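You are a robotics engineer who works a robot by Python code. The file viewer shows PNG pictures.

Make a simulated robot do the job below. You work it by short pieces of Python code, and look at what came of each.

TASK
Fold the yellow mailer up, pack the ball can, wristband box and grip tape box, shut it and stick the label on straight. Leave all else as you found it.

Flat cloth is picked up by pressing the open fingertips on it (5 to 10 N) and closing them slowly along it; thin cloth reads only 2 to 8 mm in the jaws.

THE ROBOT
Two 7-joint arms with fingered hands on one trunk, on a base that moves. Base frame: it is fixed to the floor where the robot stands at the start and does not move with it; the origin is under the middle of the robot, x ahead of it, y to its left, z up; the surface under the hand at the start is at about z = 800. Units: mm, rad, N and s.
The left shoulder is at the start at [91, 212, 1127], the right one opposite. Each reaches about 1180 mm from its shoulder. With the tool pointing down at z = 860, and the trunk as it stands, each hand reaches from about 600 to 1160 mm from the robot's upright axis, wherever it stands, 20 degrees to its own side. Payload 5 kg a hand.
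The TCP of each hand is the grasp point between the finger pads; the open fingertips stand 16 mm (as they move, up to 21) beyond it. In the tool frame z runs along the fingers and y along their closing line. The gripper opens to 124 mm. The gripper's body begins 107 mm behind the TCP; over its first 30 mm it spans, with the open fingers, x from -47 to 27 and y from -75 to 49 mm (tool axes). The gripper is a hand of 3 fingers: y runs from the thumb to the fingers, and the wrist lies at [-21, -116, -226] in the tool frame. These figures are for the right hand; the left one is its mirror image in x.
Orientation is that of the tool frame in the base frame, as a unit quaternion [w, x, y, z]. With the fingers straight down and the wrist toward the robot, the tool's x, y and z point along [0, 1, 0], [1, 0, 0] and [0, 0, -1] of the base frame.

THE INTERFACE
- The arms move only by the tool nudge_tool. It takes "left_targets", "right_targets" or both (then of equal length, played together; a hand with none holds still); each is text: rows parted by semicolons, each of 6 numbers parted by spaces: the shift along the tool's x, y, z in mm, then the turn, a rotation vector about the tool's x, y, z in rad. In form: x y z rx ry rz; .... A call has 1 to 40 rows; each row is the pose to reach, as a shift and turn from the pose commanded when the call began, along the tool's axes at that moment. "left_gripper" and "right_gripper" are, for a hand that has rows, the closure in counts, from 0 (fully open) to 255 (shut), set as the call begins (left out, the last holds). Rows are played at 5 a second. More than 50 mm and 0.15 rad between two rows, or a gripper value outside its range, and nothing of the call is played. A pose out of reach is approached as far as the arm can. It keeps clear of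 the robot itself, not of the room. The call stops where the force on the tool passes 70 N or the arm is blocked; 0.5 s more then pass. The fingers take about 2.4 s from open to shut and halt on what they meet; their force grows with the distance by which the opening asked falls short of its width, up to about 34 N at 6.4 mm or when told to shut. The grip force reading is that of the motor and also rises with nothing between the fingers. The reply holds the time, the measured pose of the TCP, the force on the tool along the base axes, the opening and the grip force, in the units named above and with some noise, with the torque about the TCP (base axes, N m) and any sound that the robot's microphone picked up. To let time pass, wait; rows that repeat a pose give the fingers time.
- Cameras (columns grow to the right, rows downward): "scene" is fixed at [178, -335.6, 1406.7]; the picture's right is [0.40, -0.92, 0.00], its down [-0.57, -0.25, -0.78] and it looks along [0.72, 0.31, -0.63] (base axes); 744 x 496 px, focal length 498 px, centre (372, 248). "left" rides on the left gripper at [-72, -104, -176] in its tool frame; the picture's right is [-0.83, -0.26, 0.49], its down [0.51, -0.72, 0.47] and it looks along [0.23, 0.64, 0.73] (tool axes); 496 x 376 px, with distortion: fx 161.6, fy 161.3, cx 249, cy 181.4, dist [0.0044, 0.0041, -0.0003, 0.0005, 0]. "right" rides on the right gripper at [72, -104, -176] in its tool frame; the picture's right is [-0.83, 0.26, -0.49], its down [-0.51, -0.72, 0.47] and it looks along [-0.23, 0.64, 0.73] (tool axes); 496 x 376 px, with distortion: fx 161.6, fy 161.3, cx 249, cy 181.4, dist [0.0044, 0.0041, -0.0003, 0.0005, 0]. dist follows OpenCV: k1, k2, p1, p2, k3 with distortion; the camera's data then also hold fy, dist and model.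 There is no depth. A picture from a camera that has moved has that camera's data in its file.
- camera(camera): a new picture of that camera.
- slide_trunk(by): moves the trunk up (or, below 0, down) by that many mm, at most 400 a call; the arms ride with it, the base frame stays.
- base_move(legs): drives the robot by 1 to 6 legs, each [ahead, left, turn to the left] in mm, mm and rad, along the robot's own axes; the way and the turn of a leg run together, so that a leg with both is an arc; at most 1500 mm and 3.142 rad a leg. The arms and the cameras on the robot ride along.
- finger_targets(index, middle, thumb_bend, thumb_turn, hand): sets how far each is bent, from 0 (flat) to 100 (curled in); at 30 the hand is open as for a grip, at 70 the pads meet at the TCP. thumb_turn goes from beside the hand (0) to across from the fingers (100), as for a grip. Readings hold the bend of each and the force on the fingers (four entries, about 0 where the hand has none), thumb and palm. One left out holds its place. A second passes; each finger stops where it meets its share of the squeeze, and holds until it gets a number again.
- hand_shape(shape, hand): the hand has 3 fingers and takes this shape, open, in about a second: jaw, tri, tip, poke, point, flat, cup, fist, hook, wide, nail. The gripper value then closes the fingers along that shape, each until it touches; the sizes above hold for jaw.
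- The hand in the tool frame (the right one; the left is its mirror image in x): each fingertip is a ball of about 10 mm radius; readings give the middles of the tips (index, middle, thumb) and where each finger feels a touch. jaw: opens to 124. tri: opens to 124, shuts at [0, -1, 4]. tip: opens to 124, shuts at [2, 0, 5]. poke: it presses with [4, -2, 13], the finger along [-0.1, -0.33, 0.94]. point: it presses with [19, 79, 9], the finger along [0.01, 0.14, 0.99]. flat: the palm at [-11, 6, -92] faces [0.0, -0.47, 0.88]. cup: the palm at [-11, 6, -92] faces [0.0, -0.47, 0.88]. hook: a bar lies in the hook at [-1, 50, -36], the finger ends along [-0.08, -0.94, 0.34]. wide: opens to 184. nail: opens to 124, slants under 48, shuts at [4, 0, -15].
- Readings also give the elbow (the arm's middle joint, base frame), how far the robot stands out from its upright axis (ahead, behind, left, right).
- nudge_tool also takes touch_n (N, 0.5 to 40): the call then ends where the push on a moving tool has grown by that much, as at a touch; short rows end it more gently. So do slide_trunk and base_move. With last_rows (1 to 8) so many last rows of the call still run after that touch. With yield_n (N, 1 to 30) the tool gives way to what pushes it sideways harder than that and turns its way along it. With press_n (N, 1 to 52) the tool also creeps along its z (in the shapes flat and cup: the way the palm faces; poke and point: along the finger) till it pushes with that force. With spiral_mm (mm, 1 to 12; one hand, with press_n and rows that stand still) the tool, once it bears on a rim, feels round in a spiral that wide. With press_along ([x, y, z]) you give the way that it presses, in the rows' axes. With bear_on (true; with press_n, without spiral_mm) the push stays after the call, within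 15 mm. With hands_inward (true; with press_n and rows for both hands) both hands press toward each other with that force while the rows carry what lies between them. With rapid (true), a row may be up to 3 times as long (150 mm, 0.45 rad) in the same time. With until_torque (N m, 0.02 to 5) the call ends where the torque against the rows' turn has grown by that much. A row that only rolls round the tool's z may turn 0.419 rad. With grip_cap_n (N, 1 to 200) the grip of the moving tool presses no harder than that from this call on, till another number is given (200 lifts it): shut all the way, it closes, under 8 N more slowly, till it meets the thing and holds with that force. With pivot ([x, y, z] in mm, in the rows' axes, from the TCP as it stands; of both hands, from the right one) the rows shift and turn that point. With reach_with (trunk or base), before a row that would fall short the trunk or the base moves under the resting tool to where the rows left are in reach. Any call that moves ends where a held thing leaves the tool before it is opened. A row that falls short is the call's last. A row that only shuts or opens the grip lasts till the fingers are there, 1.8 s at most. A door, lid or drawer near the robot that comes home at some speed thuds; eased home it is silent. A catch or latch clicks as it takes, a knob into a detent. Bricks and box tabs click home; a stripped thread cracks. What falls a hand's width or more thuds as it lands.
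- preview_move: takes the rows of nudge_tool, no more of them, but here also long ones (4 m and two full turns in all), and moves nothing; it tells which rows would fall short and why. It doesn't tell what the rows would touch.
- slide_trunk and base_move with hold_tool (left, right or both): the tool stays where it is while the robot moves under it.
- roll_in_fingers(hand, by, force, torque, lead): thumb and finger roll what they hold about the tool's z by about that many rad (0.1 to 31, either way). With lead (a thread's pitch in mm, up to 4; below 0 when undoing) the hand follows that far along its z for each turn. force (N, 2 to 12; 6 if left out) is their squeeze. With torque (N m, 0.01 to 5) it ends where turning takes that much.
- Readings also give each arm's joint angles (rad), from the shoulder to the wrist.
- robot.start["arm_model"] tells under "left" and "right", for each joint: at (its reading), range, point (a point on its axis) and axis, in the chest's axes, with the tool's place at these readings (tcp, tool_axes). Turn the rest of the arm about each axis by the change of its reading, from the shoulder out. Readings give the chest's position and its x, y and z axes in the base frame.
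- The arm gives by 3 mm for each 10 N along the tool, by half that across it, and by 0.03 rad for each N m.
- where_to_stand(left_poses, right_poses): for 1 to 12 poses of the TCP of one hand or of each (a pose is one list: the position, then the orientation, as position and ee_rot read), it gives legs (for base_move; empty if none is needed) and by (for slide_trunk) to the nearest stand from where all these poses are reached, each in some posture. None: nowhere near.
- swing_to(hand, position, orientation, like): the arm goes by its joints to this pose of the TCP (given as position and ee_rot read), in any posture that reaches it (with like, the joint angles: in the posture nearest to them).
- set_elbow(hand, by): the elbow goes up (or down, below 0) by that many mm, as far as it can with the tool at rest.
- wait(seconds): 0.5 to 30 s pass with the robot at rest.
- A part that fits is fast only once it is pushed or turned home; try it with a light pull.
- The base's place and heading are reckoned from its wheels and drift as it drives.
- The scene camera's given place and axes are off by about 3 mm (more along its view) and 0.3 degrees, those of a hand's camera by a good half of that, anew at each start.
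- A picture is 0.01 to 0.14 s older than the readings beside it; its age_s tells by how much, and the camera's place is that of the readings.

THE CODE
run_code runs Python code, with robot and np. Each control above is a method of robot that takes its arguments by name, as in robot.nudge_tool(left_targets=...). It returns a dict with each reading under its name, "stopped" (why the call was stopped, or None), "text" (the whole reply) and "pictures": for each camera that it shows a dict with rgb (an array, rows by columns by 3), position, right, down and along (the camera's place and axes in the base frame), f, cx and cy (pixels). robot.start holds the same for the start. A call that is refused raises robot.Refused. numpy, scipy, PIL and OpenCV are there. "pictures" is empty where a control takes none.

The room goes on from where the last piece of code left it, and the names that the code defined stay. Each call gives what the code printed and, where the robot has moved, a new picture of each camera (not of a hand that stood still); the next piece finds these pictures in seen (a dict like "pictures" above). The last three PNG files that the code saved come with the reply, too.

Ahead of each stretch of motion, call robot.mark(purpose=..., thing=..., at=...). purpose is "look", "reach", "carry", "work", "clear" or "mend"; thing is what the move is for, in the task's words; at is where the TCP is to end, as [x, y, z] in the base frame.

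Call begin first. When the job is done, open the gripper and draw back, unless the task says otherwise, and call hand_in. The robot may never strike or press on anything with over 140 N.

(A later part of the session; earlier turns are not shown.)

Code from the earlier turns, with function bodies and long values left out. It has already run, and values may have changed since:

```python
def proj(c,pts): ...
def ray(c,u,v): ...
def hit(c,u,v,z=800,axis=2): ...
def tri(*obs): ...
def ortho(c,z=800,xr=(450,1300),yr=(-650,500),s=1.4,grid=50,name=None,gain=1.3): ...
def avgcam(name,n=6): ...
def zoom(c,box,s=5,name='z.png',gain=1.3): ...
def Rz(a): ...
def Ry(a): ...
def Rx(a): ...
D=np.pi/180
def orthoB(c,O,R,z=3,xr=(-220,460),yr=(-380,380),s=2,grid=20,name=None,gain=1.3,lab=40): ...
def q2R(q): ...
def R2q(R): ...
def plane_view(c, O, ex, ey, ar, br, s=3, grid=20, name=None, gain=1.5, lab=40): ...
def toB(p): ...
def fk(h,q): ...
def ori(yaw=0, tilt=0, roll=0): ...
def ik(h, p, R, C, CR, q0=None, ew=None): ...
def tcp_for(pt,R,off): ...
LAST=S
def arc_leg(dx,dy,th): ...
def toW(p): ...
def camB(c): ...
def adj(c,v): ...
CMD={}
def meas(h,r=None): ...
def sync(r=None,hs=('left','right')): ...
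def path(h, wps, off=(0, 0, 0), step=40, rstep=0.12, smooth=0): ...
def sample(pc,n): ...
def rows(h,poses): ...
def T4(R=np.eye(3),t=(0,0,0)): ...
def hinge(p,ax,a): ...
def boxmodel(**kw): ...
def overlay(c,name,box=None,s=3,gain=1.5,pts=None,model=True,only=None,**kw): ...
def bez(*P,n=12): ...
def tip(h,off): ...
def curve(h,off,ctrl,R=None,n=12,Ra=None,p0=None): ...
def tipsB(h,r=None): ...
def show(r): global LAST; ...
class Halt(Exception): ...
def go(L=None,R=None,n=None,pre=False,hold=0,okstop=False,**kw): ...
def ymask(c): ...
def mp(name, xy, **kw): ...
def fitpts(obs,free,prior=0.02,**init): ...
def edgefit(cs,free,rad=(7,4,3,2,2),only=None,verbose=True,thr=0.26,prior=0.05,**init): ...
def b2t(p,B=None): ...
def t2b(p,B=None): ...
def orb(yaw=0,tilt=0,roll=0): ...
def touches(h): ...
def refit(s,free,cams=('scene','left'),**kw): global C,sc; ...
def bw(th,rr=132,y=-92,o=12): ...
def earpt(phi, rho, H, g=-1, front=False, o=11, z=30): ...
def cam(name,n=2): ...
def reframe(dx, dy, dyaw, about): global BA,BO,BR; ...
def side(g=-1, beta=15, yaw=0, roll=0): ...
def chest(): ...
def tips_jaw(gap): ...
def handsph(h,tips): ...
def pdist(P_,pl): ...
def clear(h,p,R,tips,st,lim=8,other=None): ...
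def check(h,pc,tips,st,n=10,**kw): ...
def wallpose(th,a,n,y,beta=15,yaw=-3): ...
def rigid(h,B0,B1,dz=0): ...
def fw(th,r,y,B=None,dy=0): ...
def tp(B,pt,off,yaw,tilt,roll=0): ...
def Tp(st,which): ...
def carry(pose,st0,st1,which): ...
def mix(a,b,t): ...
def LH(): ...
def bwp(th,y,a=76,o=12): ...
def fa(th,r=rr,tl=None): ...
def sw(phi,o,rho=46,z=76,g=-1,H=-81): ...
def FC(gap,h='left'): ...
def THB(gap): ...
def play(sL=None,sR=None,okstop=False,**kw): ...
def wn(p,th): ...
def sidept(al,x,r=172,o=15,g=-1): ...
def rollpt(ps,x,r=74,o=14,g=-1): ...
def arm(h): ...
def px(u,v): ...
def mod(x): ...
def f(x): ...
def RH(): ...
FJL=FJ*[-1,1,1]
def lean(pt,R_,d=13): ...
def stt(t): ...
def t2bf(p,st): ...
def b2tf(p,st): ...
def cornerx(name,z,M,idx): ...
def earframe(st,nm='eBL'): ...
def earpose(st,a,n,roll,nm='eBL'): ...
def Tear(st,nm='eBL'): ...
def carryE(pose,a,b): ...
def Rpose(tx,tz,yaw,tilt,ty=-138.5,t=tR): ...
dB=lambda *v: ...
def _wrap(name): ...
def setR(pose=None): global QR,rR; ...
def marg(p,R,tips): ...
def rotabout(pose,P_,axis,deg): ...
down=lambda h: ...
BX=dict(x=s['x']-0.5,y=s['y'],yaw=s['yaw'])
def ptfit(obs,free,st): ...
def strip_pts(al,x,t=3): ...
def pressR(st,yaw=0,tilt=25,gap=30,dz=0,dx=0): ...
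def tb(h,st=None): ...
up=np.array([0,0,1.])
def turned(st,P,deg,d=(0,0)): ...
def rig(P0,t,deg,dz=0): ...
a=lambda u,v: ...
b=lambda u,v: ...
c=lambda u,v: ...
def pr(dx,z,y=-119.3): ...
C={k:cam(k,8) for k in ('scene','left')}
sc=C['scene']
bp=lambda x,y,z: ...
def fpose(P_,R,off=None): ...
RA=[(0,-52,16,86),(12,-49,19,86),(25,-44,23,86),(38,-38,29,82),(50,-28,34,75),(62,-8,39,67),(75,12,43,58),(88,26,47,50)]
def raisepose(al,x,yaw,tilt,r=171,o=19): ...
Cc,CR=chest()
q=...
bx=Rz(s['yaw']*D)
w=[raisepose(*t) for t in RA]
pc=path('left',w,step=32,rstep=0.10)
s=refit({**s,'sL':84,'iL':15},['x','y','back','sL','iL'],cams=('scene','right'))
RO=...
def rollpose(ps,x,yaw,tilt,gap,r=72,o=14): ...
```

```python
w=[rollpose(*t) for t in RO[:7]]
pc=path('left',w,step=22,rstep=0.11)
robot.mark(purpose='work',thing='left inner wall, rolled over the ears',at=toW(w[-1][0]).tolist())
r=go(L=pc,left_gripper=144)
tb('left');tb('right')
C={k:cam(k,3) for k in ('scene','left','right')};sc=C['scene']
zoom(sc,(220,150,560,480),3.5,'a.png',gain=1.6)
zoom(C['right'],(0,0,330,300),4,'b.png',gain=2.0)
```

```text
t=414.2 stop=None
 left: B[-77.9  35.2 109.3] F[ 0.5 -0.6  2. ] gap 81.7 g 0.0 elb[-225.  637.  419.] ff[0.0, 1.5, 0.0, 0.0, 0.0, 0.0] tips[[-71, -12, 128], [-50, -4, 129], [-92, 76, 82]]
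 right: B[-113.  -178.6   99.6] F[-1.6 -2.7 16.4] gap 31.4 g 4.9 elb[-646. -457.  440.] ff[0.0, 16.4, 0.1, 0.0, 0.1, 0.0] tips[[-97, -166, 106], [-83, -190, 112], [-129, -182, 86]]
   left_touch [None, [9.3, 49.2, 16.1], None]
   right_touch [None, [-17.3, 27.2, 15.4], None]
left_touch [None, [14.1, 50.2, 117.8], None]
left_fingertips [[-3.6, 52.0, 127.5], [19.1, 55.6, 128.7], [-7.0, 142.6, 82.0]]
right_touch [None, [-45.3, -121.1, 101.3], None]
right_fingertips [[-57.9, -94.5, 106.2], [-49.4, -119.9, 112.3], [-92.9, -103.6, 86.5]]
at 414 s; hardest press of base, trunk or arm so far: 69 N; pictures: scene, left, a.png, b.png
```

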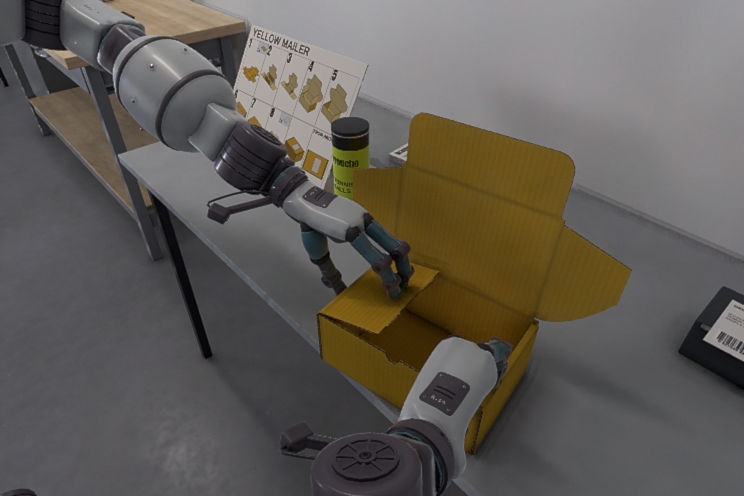

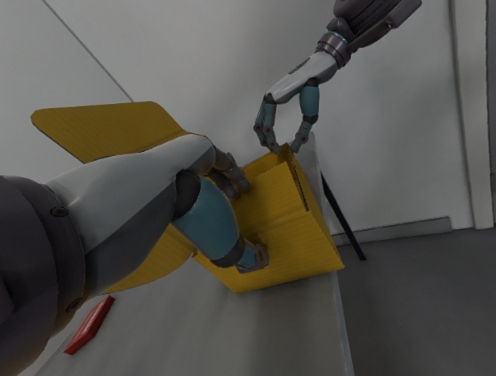

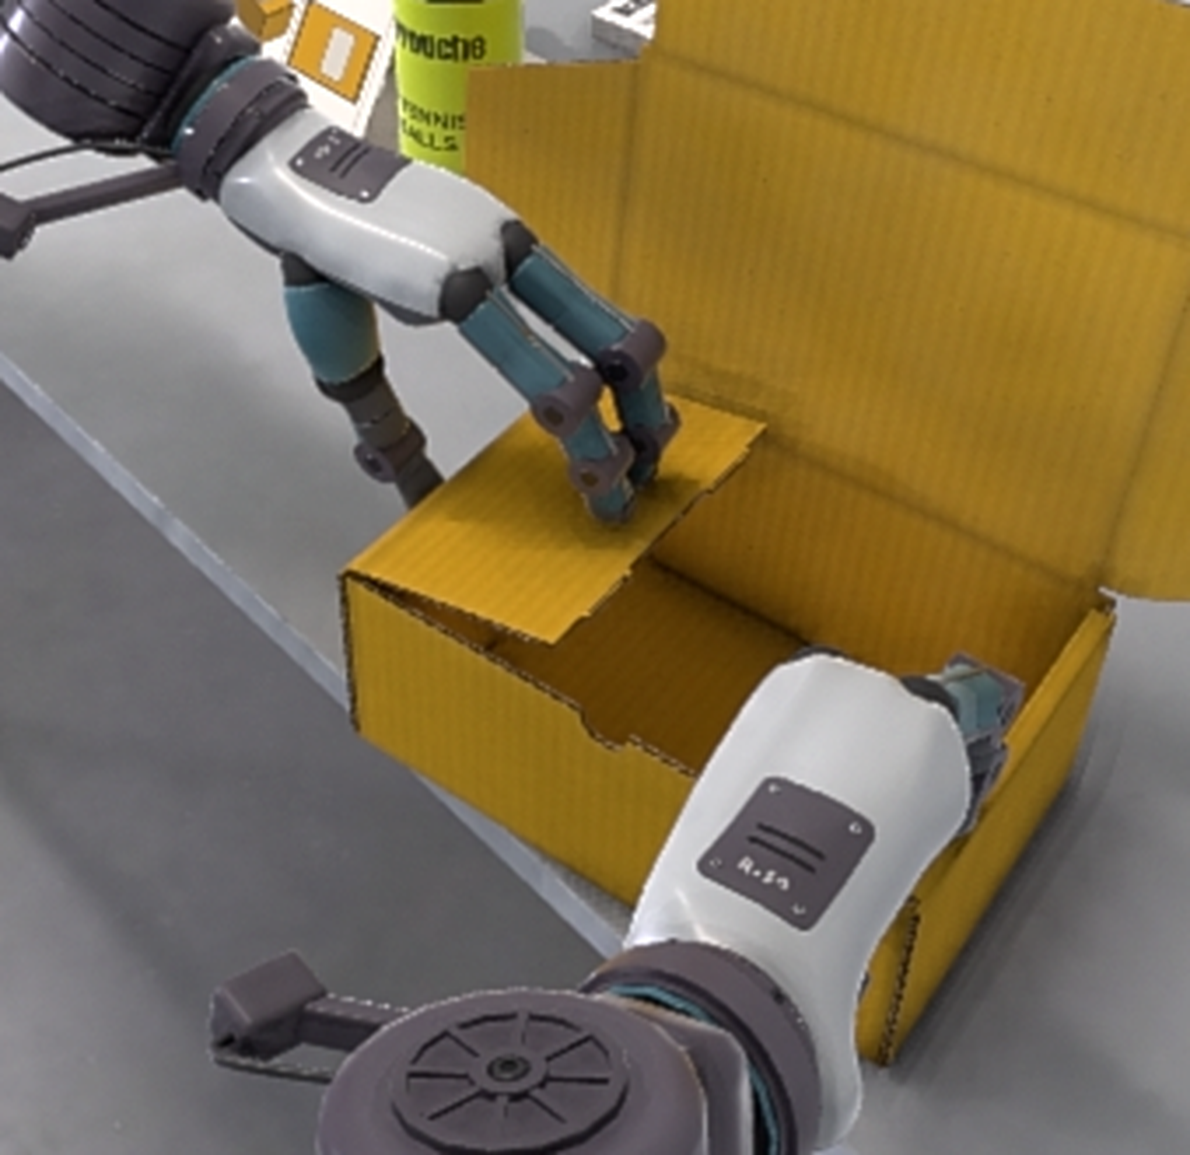

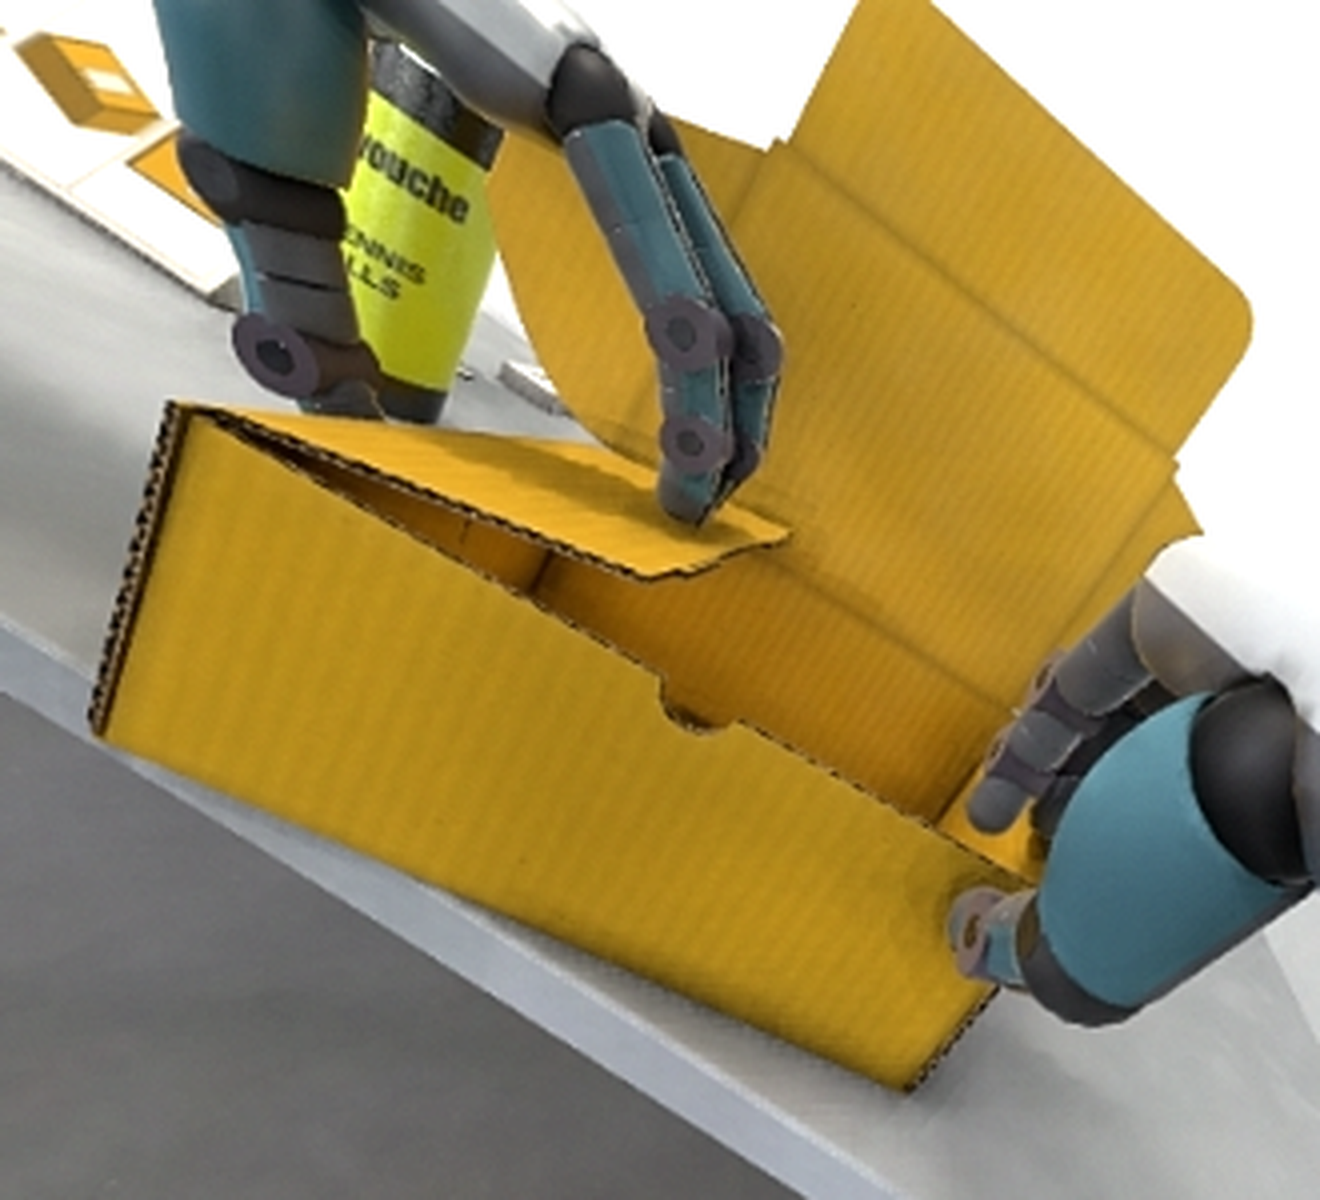

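```python
RO2=[(99,10,87,21,75,72),(111,13,90,16,69,71),(124,17,90,13,62,68)]
w=[rollpose(*t) for t in RO2]
for t,(p,R) in zip(RO2,w):
    T=tips_jaw(t[4])*[-1,1,1]
    print(t,[t2bf(p+R@k,s).round().astype(int).tolist() for k in T],clear('left',p,R,tips_jaw(t[4]),{**s,'sL':90,'iL':t[0]},lim=6,other=RH()))
pc=path('left',w,step=12,rstep=0.06)
r=go(L=pc,left_gripper=168)
tb('left');tb('right')
C={k:cam(k,3) for k in ('scene','left','right')};sc=C['scene']
zoom(sc,(220,150,560,480),3.5,'a.png',gain=1.6)
zoom(C['right'],(0,0,330,300),4,'b.png',gain=2.0)
```

```text
(99, 10, 87, 21, 75, 72) [[-2, 50, 107], [22, 51, 107], [2, 140, 74]] ['sL:thT 1', 'iL:midT -1']
(111, 13, 90, 16, 69, 71) [[1, 53, 92], [25, 53, 92], [9, 139, 69]] ['sL:thT 0', 'iL:midT -1']
(124, 17, 90, 13, 62, 68) [[5, 60, 78], [29, 60, 78], [13, 140, 61]] ['sL:thT 2', 'iL:midT -1']
t=416.0 stop=stopped in row 5 (right hand): the held thing left the tool; the commanded pose is now the measured one
 left: B[-61.7  39.7  79.1] F[0.2 1.1 0.5] gap 56.8 g 5.3 elb[-191.  519.  559.] ff[1.0, 1.6, 0.1, 0.0, 2.8, 0.1] tips[[-62, 3, 82], [-40, 4, 85], [-69, 76, 66]]
 right: B[-111.  -177.3  101.4] F[-0.8 -0.1  4.8] gap 30.0 g 4.7 elb[-641. -454.  444.] ff[0.1, 4.2, 0.0, 0.0, 0.8, 0.0] tips[[-95, -165, 108], [-82, -187, 113], [-127, -181, 88]]
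   left_touch [[-7.7, 30.4, 11.7], [21.0, 36.8, 16.5], [-1.2, -29.9, 6.1]]
   right_touch [None, [-18.0, 25.0, 15.2], [-0.2, -12.9, 8.5]]
   stopped in row 5 (right hand) the held thing left the tool; the commanded pose is now the measured one
Traceback (most recent call last):
  File "code262", line 7, in <module>
    r=go(L=pc,left_gripper=168)
  File "code14", line 31, in go
    if (r['stopped'] and not okstop and 'touch_n' not in kw) or short: raise Halt(str(r['stopped']))
                                                                       ^^^^^^^^^^^^^^^^^^^^^^^^^^^^^
Halt: stopped in row 5 (right hand): the held thing left the tool; the commanded pose is now the measured one
at 416 s; hardest press of base, trunk or arm so far: 69 N; pictures: scene, left
```

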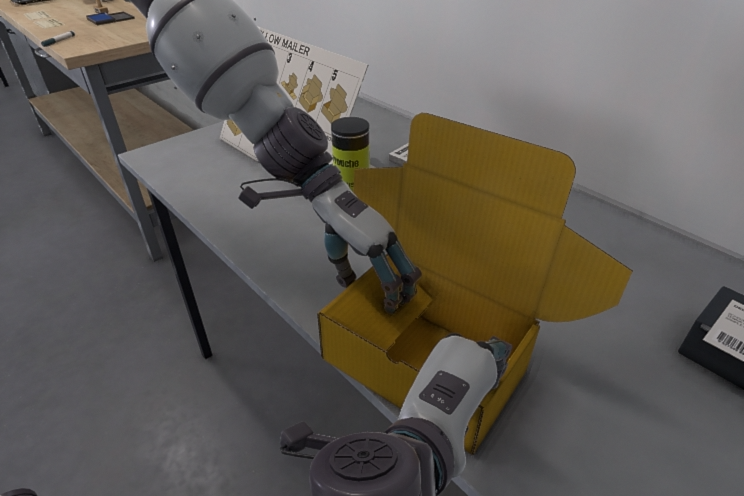

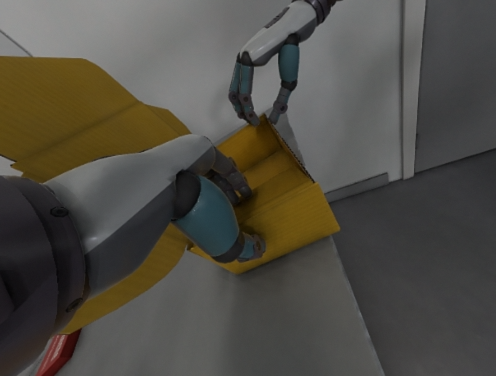

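```python
sync(LAST);tb('left')
def thpose(x,y,z,tilt,gap,roll=4):
    R=orb(-90,tilt,roll);return (bp(x,y,z)-R@(tips_jaw(gap)[2]*[-1,1,1]),R)
w=[thpose(15,139.5,58,13,47),thpose(18,139.5,52,12,33)]
for (p,R),g in zip(w,(47,33)): print([t2bf(p+R@k,s).round().astype(int).tolist() for k in tips_jaw(g)*[-1,1,1]])
pc=path('left',w,step=8,rstep=0.05)
robot.mark(purpose='work',thing='press the left inner wall out against the ears',at=toW(w[-1][0]).tolist())
r=go(L=pc,n=3,left_gripper=210,grip_cap_n=14,okstop=True)
tb('left');tb('right')
C={k:cam(k,3) for k in ('scene','left','right')};sc=C['scene']
zoom(sc,(220,150,560,480),3.5,'a.png',gain=1.6)
zoom(C['right'],(0,0,330,300),4,'b.png',gain=2.0)
```

```text
left_touch [[7.9, 68.8, 74.8], [36.6, 61.5, 71.6], [14.4, 128.8, 66.2]]
left_fingertips [[8.0, 65.0, 82.4], [30.1, 61.8, 84.5], [15.1, 138.5, 66.0]]
[[7, 74, 71], [31, 74, 72], [15, 140, 58]]
[[10, 87, 60], [34, 87, 62], [18, 139, 52]]
t=417.5 stop=stopped in row 3 (left hand): the held thing left the tool; the commanded pose is now the measured one
 left: B[-64.2  51.6  63.1] F[ 0.7 -1.5  0.7] gap 42.6 g 4.8 elb[-194.  538.  540.] ff[1.9, 0.7, 0.0, 0.0, 1.3, 0.1] tips[[-66, 20, 64], [-43, 24, 66], [-69, 79, 54]]
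 right: B[-111.4 -177.3  101.5] F[0.3 1.  0.7] gap 29.3 g 4.6 elb[-644. -452.  442.] ff[0.0, 1.1, 0.1, 0.0, 0.3, 0.1] tips[[-95, -165, 108], [-84, -189, 112], [-127, -181, 88]]
   left_touch [[-8.5, 24.7, 8.6], [15.0, 23.1, 9.1], [-1.2, -20.5, 5.2]]
   right_touch [None, [-16.7, 23.8, 16.5], None]
   stopped in row 3 (left hand) the held thing left the tool; the commanded pose is now the measured one
left_touch [[7.5, 87.2, 59.4], [31.0, 88.9, 60.1], [14.7, 132.2, 53.6]]
left_fingertips [[7.9, 82.0, 63.8], [30.8, 81.9, 66.1], [15.9, 141.4, 53.8]]
right_touch [None, [-45.6, -119.4, 100.6], None]
right_fingertips [[-56.1, -93.4, 108.2], [-49.8, -118.8, 111.7], [-91.0, -102.8, 88.3]]
at 419 s; hardest press of base, trunk or arm so far: 69 N; pictures: scene, left, a.png, b.png
```

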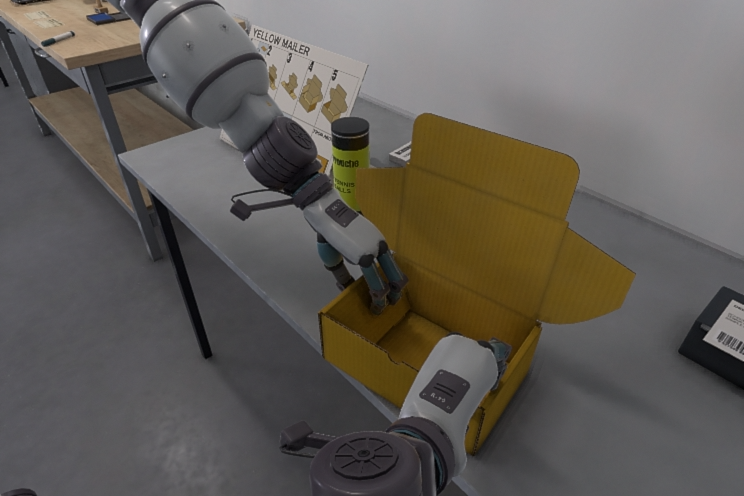

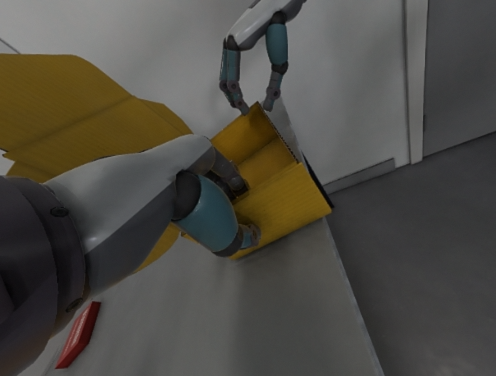

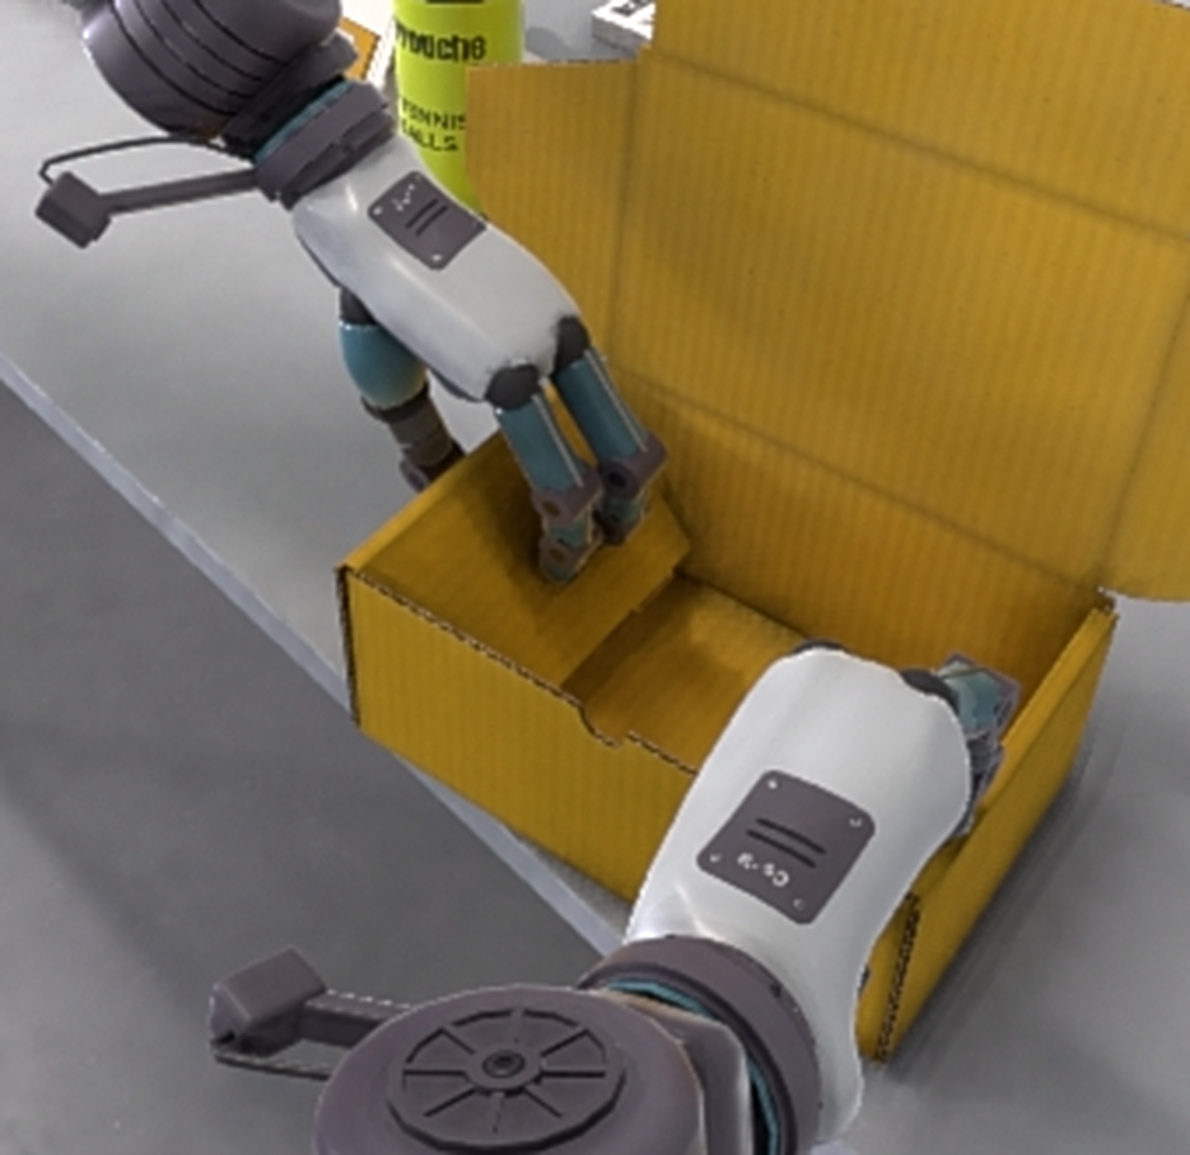

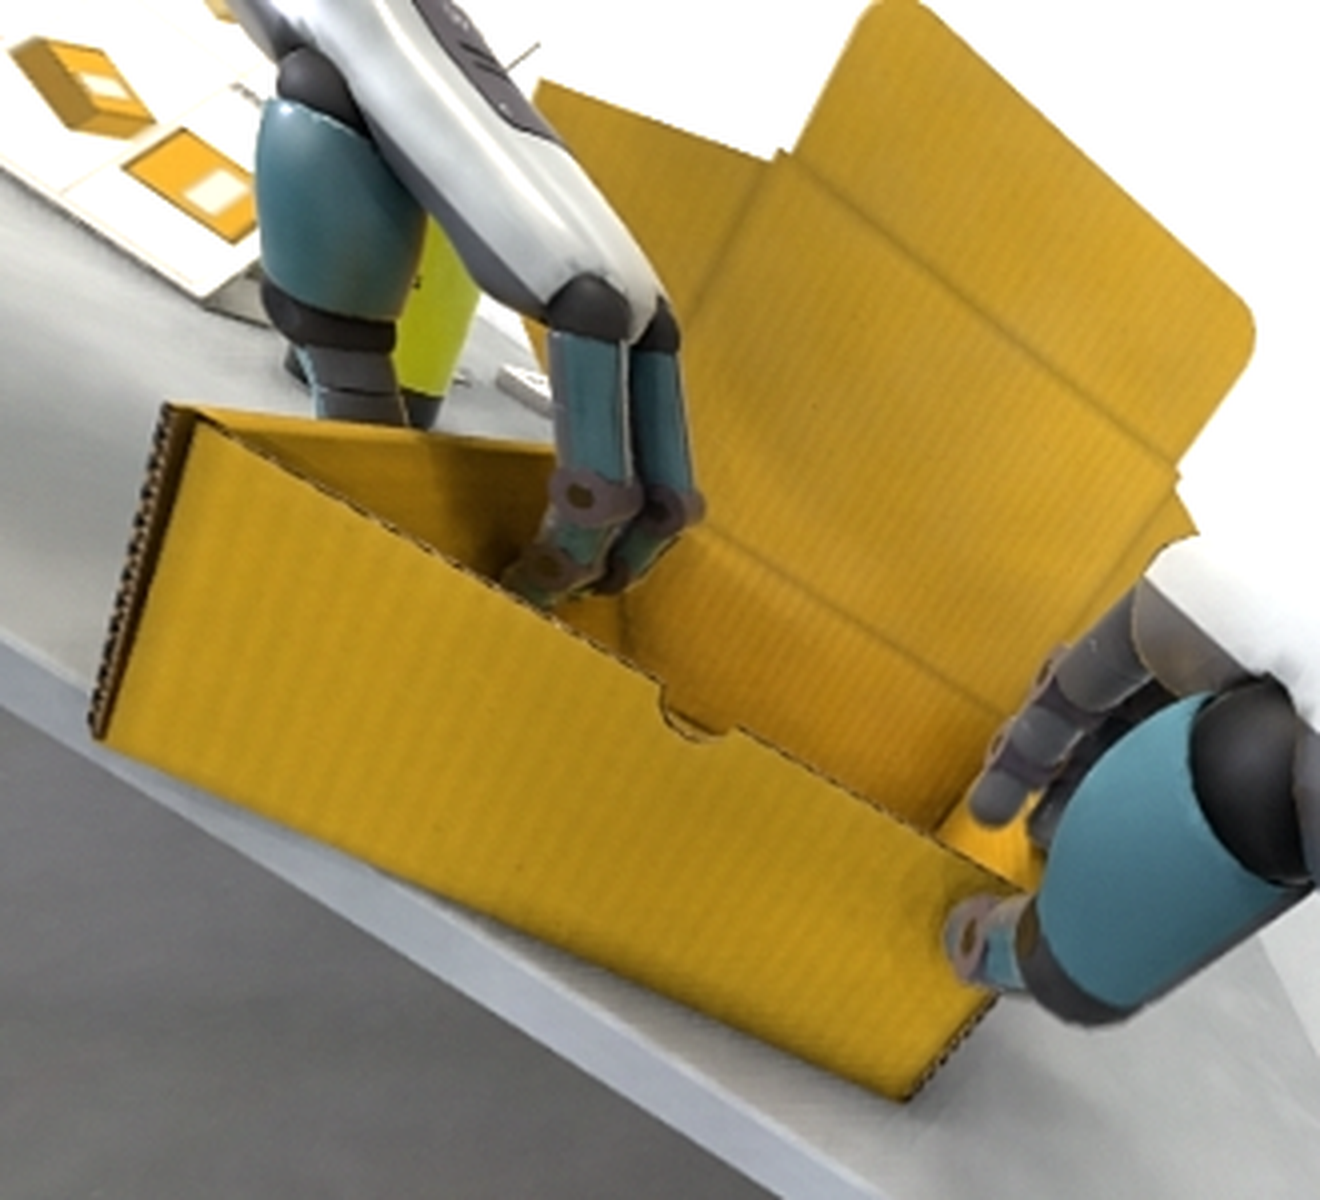

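```python
sync(LAST)
w=[thpose(19,139.5,50,11,9)]
pc=path('left',w,step=8,rstep=0.05)
r=go(L=pc,n=3,hold=1,left_gripper=255,grip_cap_n=14,okstop=True)
tb('left');tb('right')
C={k:cam(k,3) for k in ('scene','left','right')};sc=C['scene']
zoom(sc,(290,230,450,390),7,'a.png',gain=1.8)
zoom(C['left'],(150,120,380,300),5,'b.png',gain=2.0)
```

```text
t=420.1 stop=None
 left: B[-64.1  60.8  59.5] F[-2.  -6.1  4.5] gap 23.1 g 14.1 elb[-194.  538.  543.] ff[8.4, 5.4, 0.0, 0.0, 6.6, 0.1] tips[[-67, 39, 59], [-45, 44, 60], [-68, 76, 54]]
 right: B[-111.  -176.2  102.3] F[-0.3  4.3  1.7] gap 29.0 g 0.0 elb[-644. -452.  441.] ff[0.1, 4.2, 0.0, 0.0, 0.0, 0.0] tips[[-91, -163, 112], [-85, -187, 112], [-130, -181, 87]]
   left_touch [[-8.7, 13.4, 4.0], [15.4, 13.0, 5.2], [-1.4, -7.7, 2.6]]
   right_touch [None, [-19.6, 22.2, 16.1], None]
  off by left [-0.6 -4.   2.7]
left_touch [[8.9, 108.2, 57.6], [33.0, 108.6, 58.0], [16.1, 129.2, 55.3]]
left_fingertips [[9.9, 101.1, 59.0], [32.4, 101.9, 59.9], [15.9, 137.8, 53.9]]
right_touch [None, [-46.6, -121.2, 101.0], None]
right_fingertips [[-51.8, -92.4, 111.6], [-50.3, -116.8, 111.6], [-93.5, -102.4, 86.9]]
at 420 s; hardest press of base, trunk or arm so far: 69 N; pictures: scene, left, a.png, b.png
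```

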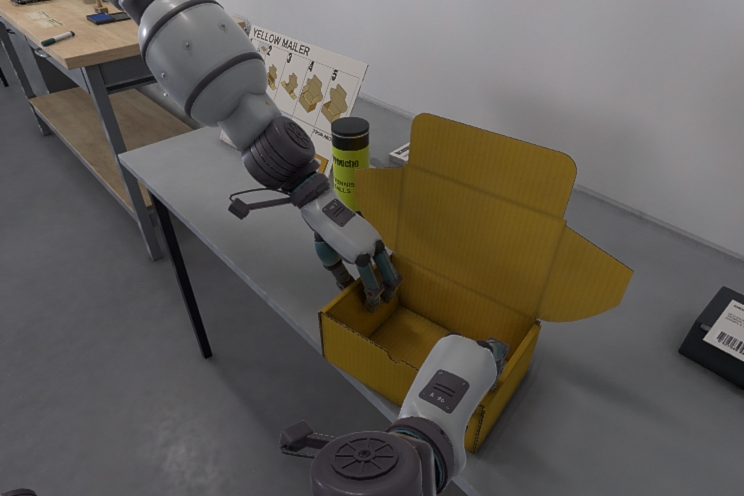

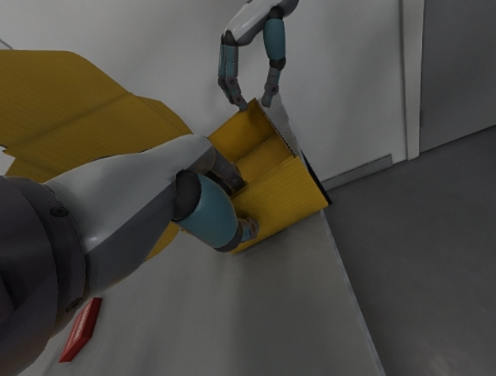

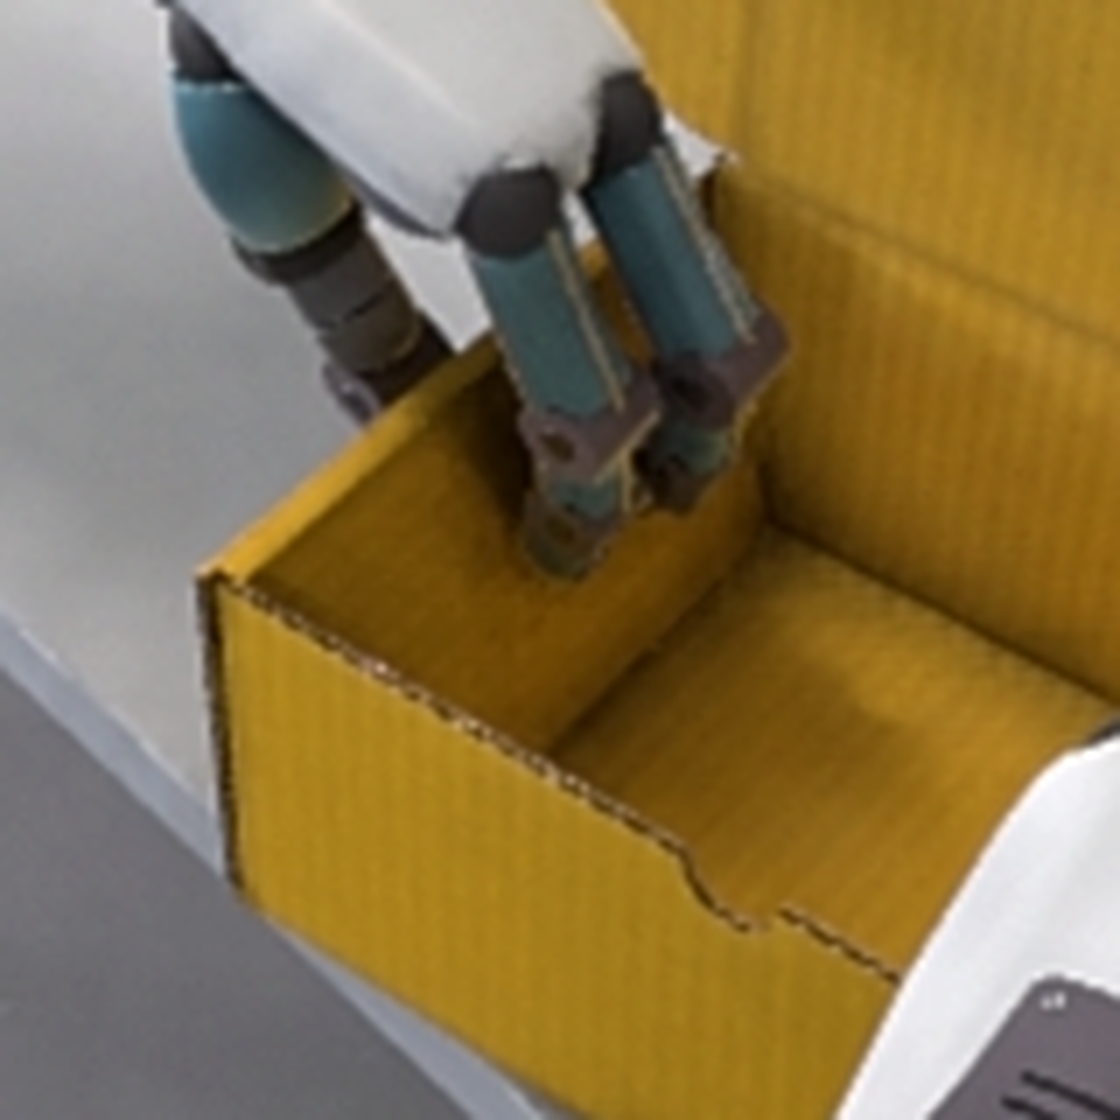

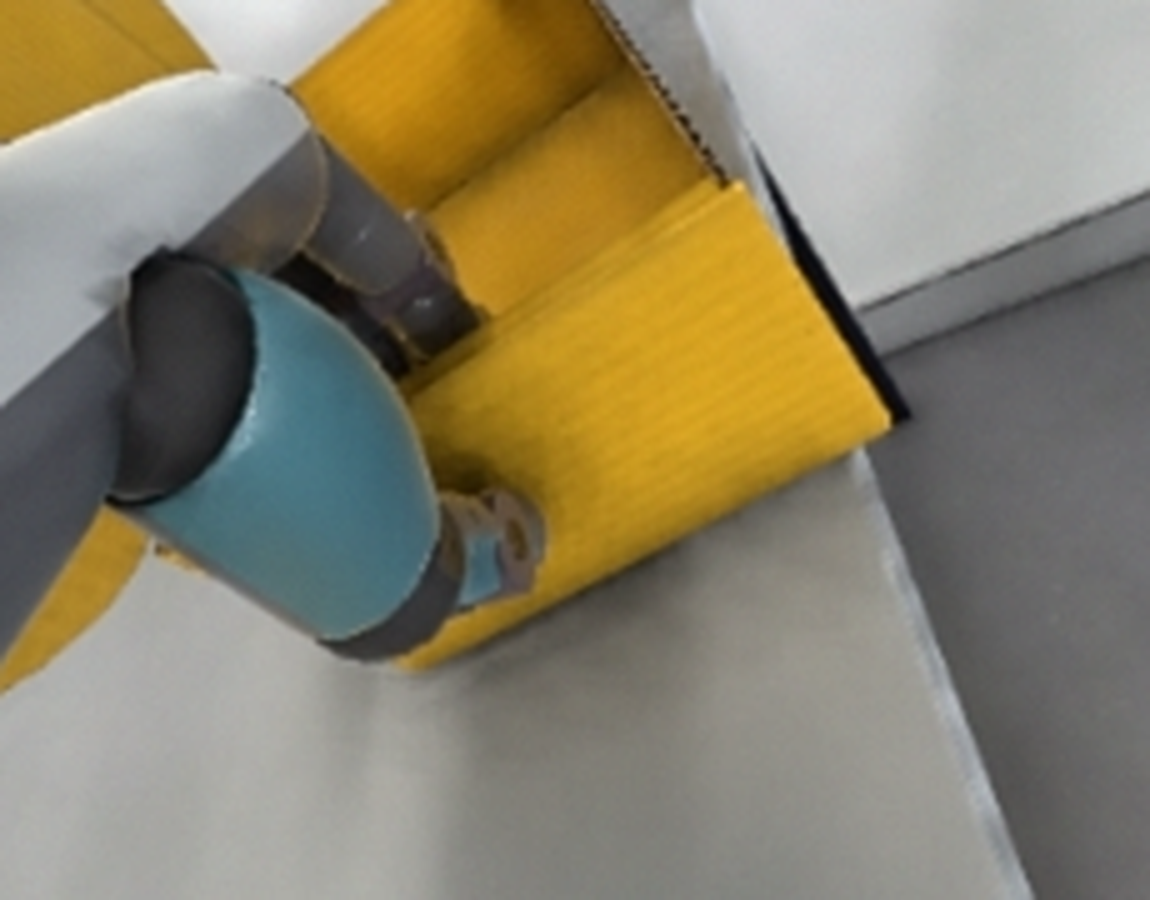

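```python
sync(LAST);pL,RL=CMD['left'];pR,RR=CMD['right']
th=pL+RL@np.array(LAST['left_fingertips'][2]);ax=bx@np.array([1.,0,0])
sL=[]
for t in (0.33,0.66,1):
    p,R=rotabout((pL,RL),th,ax,-9*t);sL.append((p+bx@np.array([0,1.5*t,0])+up*1.0*t,R))
print([t2bf(sL[-1][0]+sL[-1][1]@np.array(k),s).round(1).tolist() for k in LAST['left_fingertips']])
sR=[(pR+bx@np.array([-3,0,9.]),RR),(pR+bx@np.array([-6,8,24.]),RR),(pR+bx@np.array([-6,30,38.]),RR)]
robot.mark(purpose='work',thing='press the left inner wall out against the ears',at=toW(sL[-1][0]).tolist())
r=play(sL=sL+[sL[-1]],sR=sR+[(pR+bx@np.array([-4,60,42.]),RR)],left_gripper=255,right_gripper=190,okstop=True)
tb('left');tb('right')
C={k:cam(k,3) for k in ('scene','left','right')};sc=C['scene']
zoom(sc,(290,230,450,390),7,'a.png',gain=1.8)
zoom(C['left'],(150,120,380,300),5,'b.png',gain=2.0)
```

```text
[[9.9, 103.9, 65.7], [32.4, 104.8, 66.5], [15.9, 139.3, 54.9]]
t=422.2 stop=None
 left: B[-66.3  66.7  61.4] F[ 0.3 -0.7 -0.1] gap 22.6 g 14.0 elb[-211.  608.  473.] ff[5.7, 3.5, 0.1, 0.0, 9.9, 0.0] tips[[-70, 47, 63], [-47, 50, 65], [-69, 82, 54]]
 right: B[-124.8 -118.7  142.3] F[-0.3  0.2  0.2] gap 30.9 g 0.2 elb[-642. -454.  438.] ff[0.0, 0.1, 0.0, 0.0, 0.0, 0.0] tips[[-103, -105, 151], [-99, -130, 152], [-144, -124, 126]]
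   left_touch [[-7.6, 12.5, 2.9], [16.1, 12.5, 4.3], [-1.2, -9.1, 4.0]]
  off by left [-1.7  3.4 -1.5]
left_touch [[8.9, 115.5, 62.4], [32.6, 115.6, 62.6], [15.4, 135.6, 54.5]]
left_fingertips [[8.6, 109.8, 63.1], [32.2, 108.4, 65.1], [16.4, 144.3, 53.9]]
right_fingertips [[-52.6, -33.0, 150.7], [-52.9, -58.7, 151.7], [-96.2, -43.5, 125.5]]
at 422 s; hardest press of base, trunk or arm so far: 69 N; pictures: scene, right, left, a.png, b.png
```

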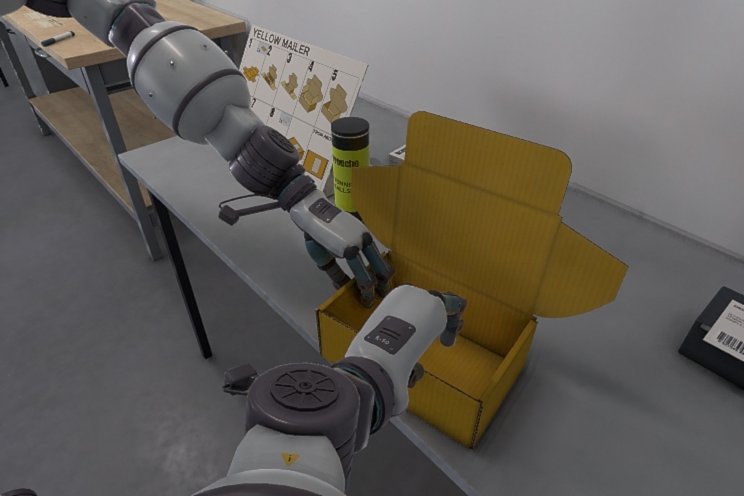

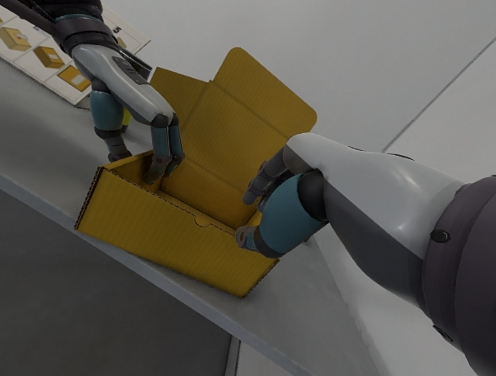

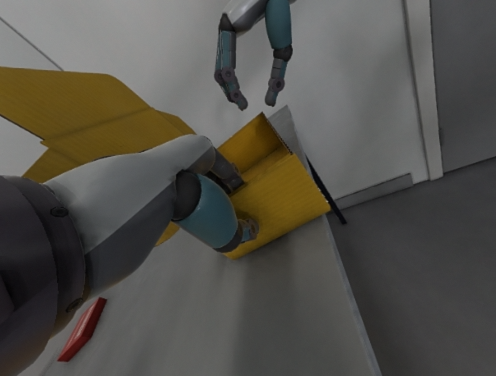

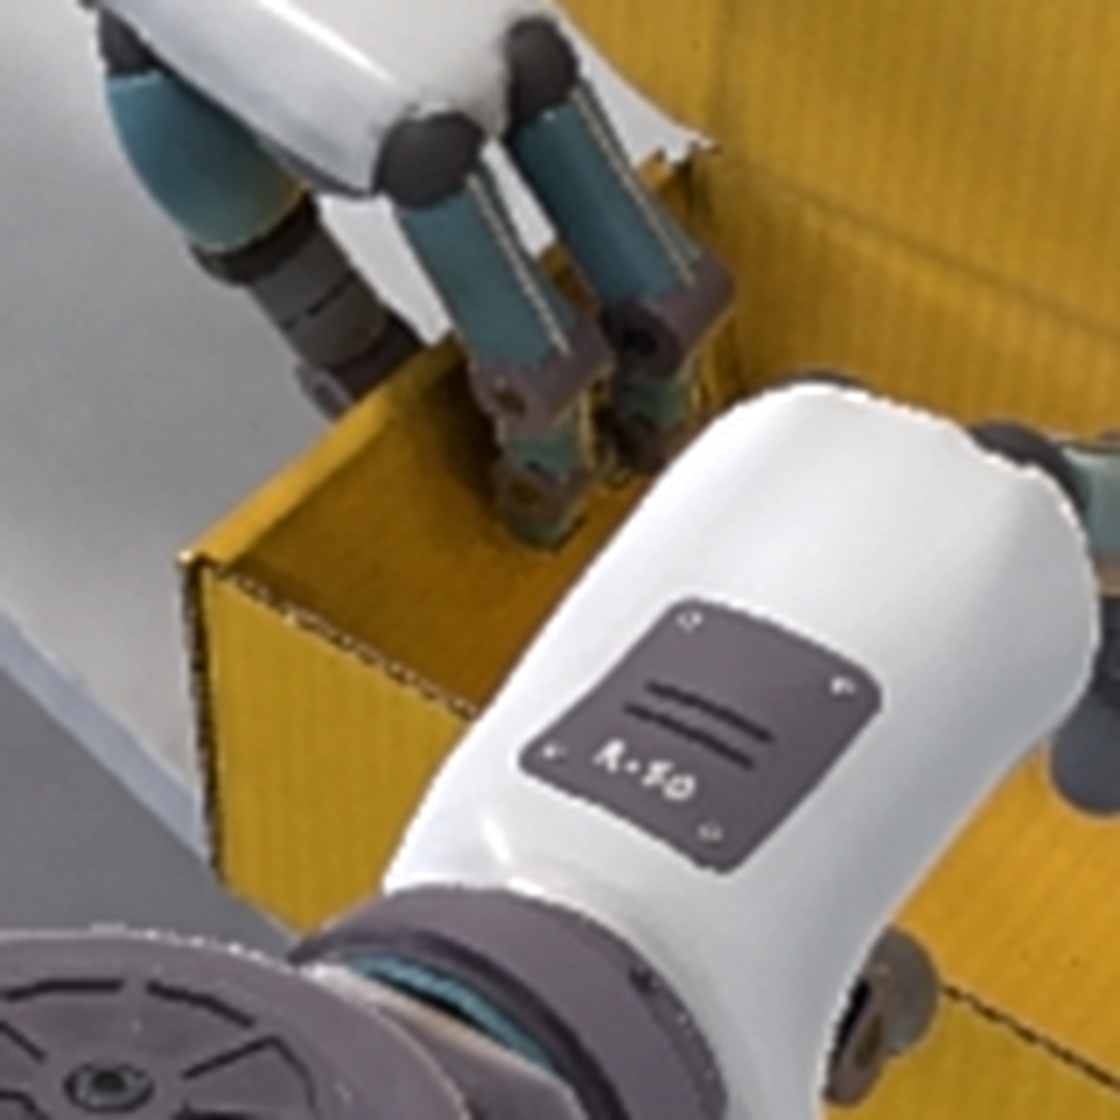

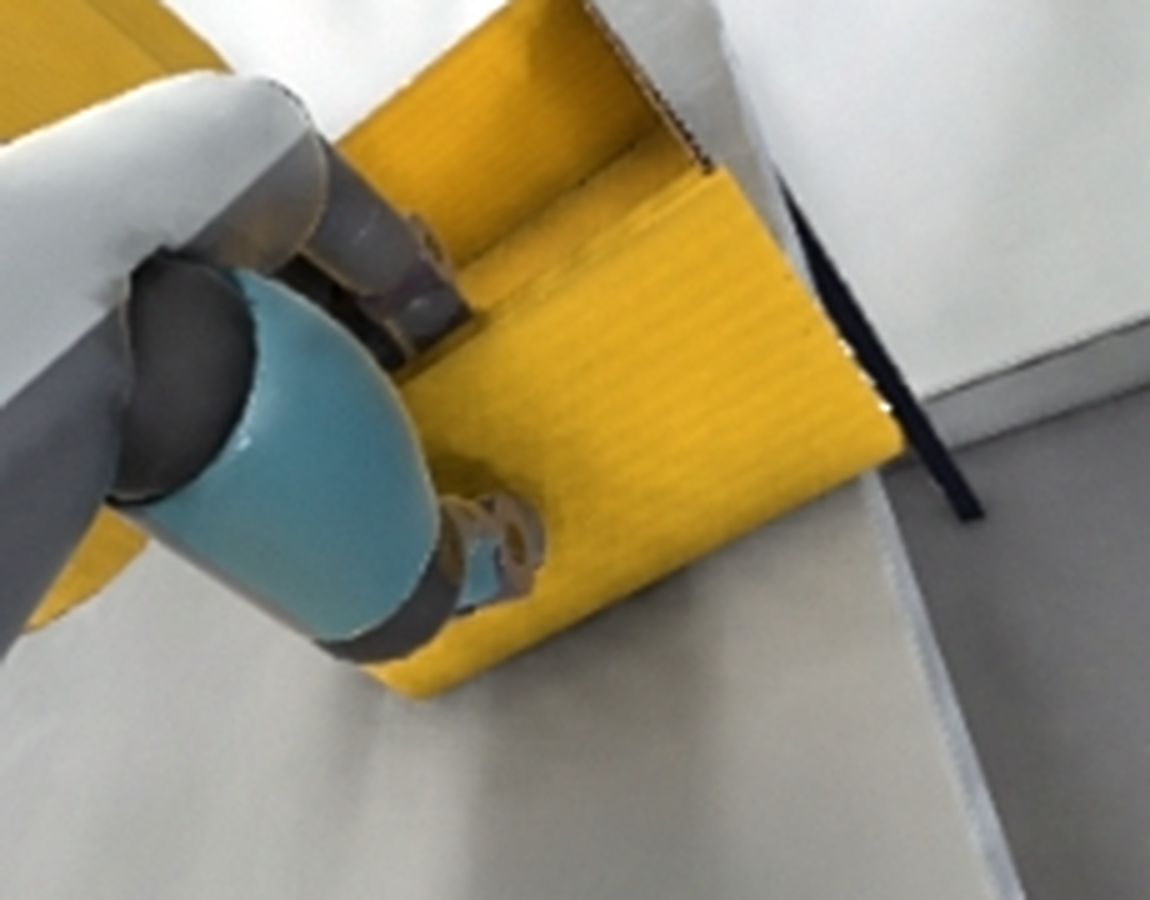

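```python
C={k:cam(k,8) for k in ('scene','left','right')};sc=C['scene']
zoom(C['right'],(70,120,220,250),8,'a.png',gain=2.6)
zoom(C['left'],(230,130,340,230),10,'b.png',gain=1.7)
zoom(sc,(305,270,385,350),13,'c.png',gain=1.8)
```

```text
at 422 s; hardest press of base, trunk or arm so far: 69 N; pictures: a.png, b.png, c.png
```

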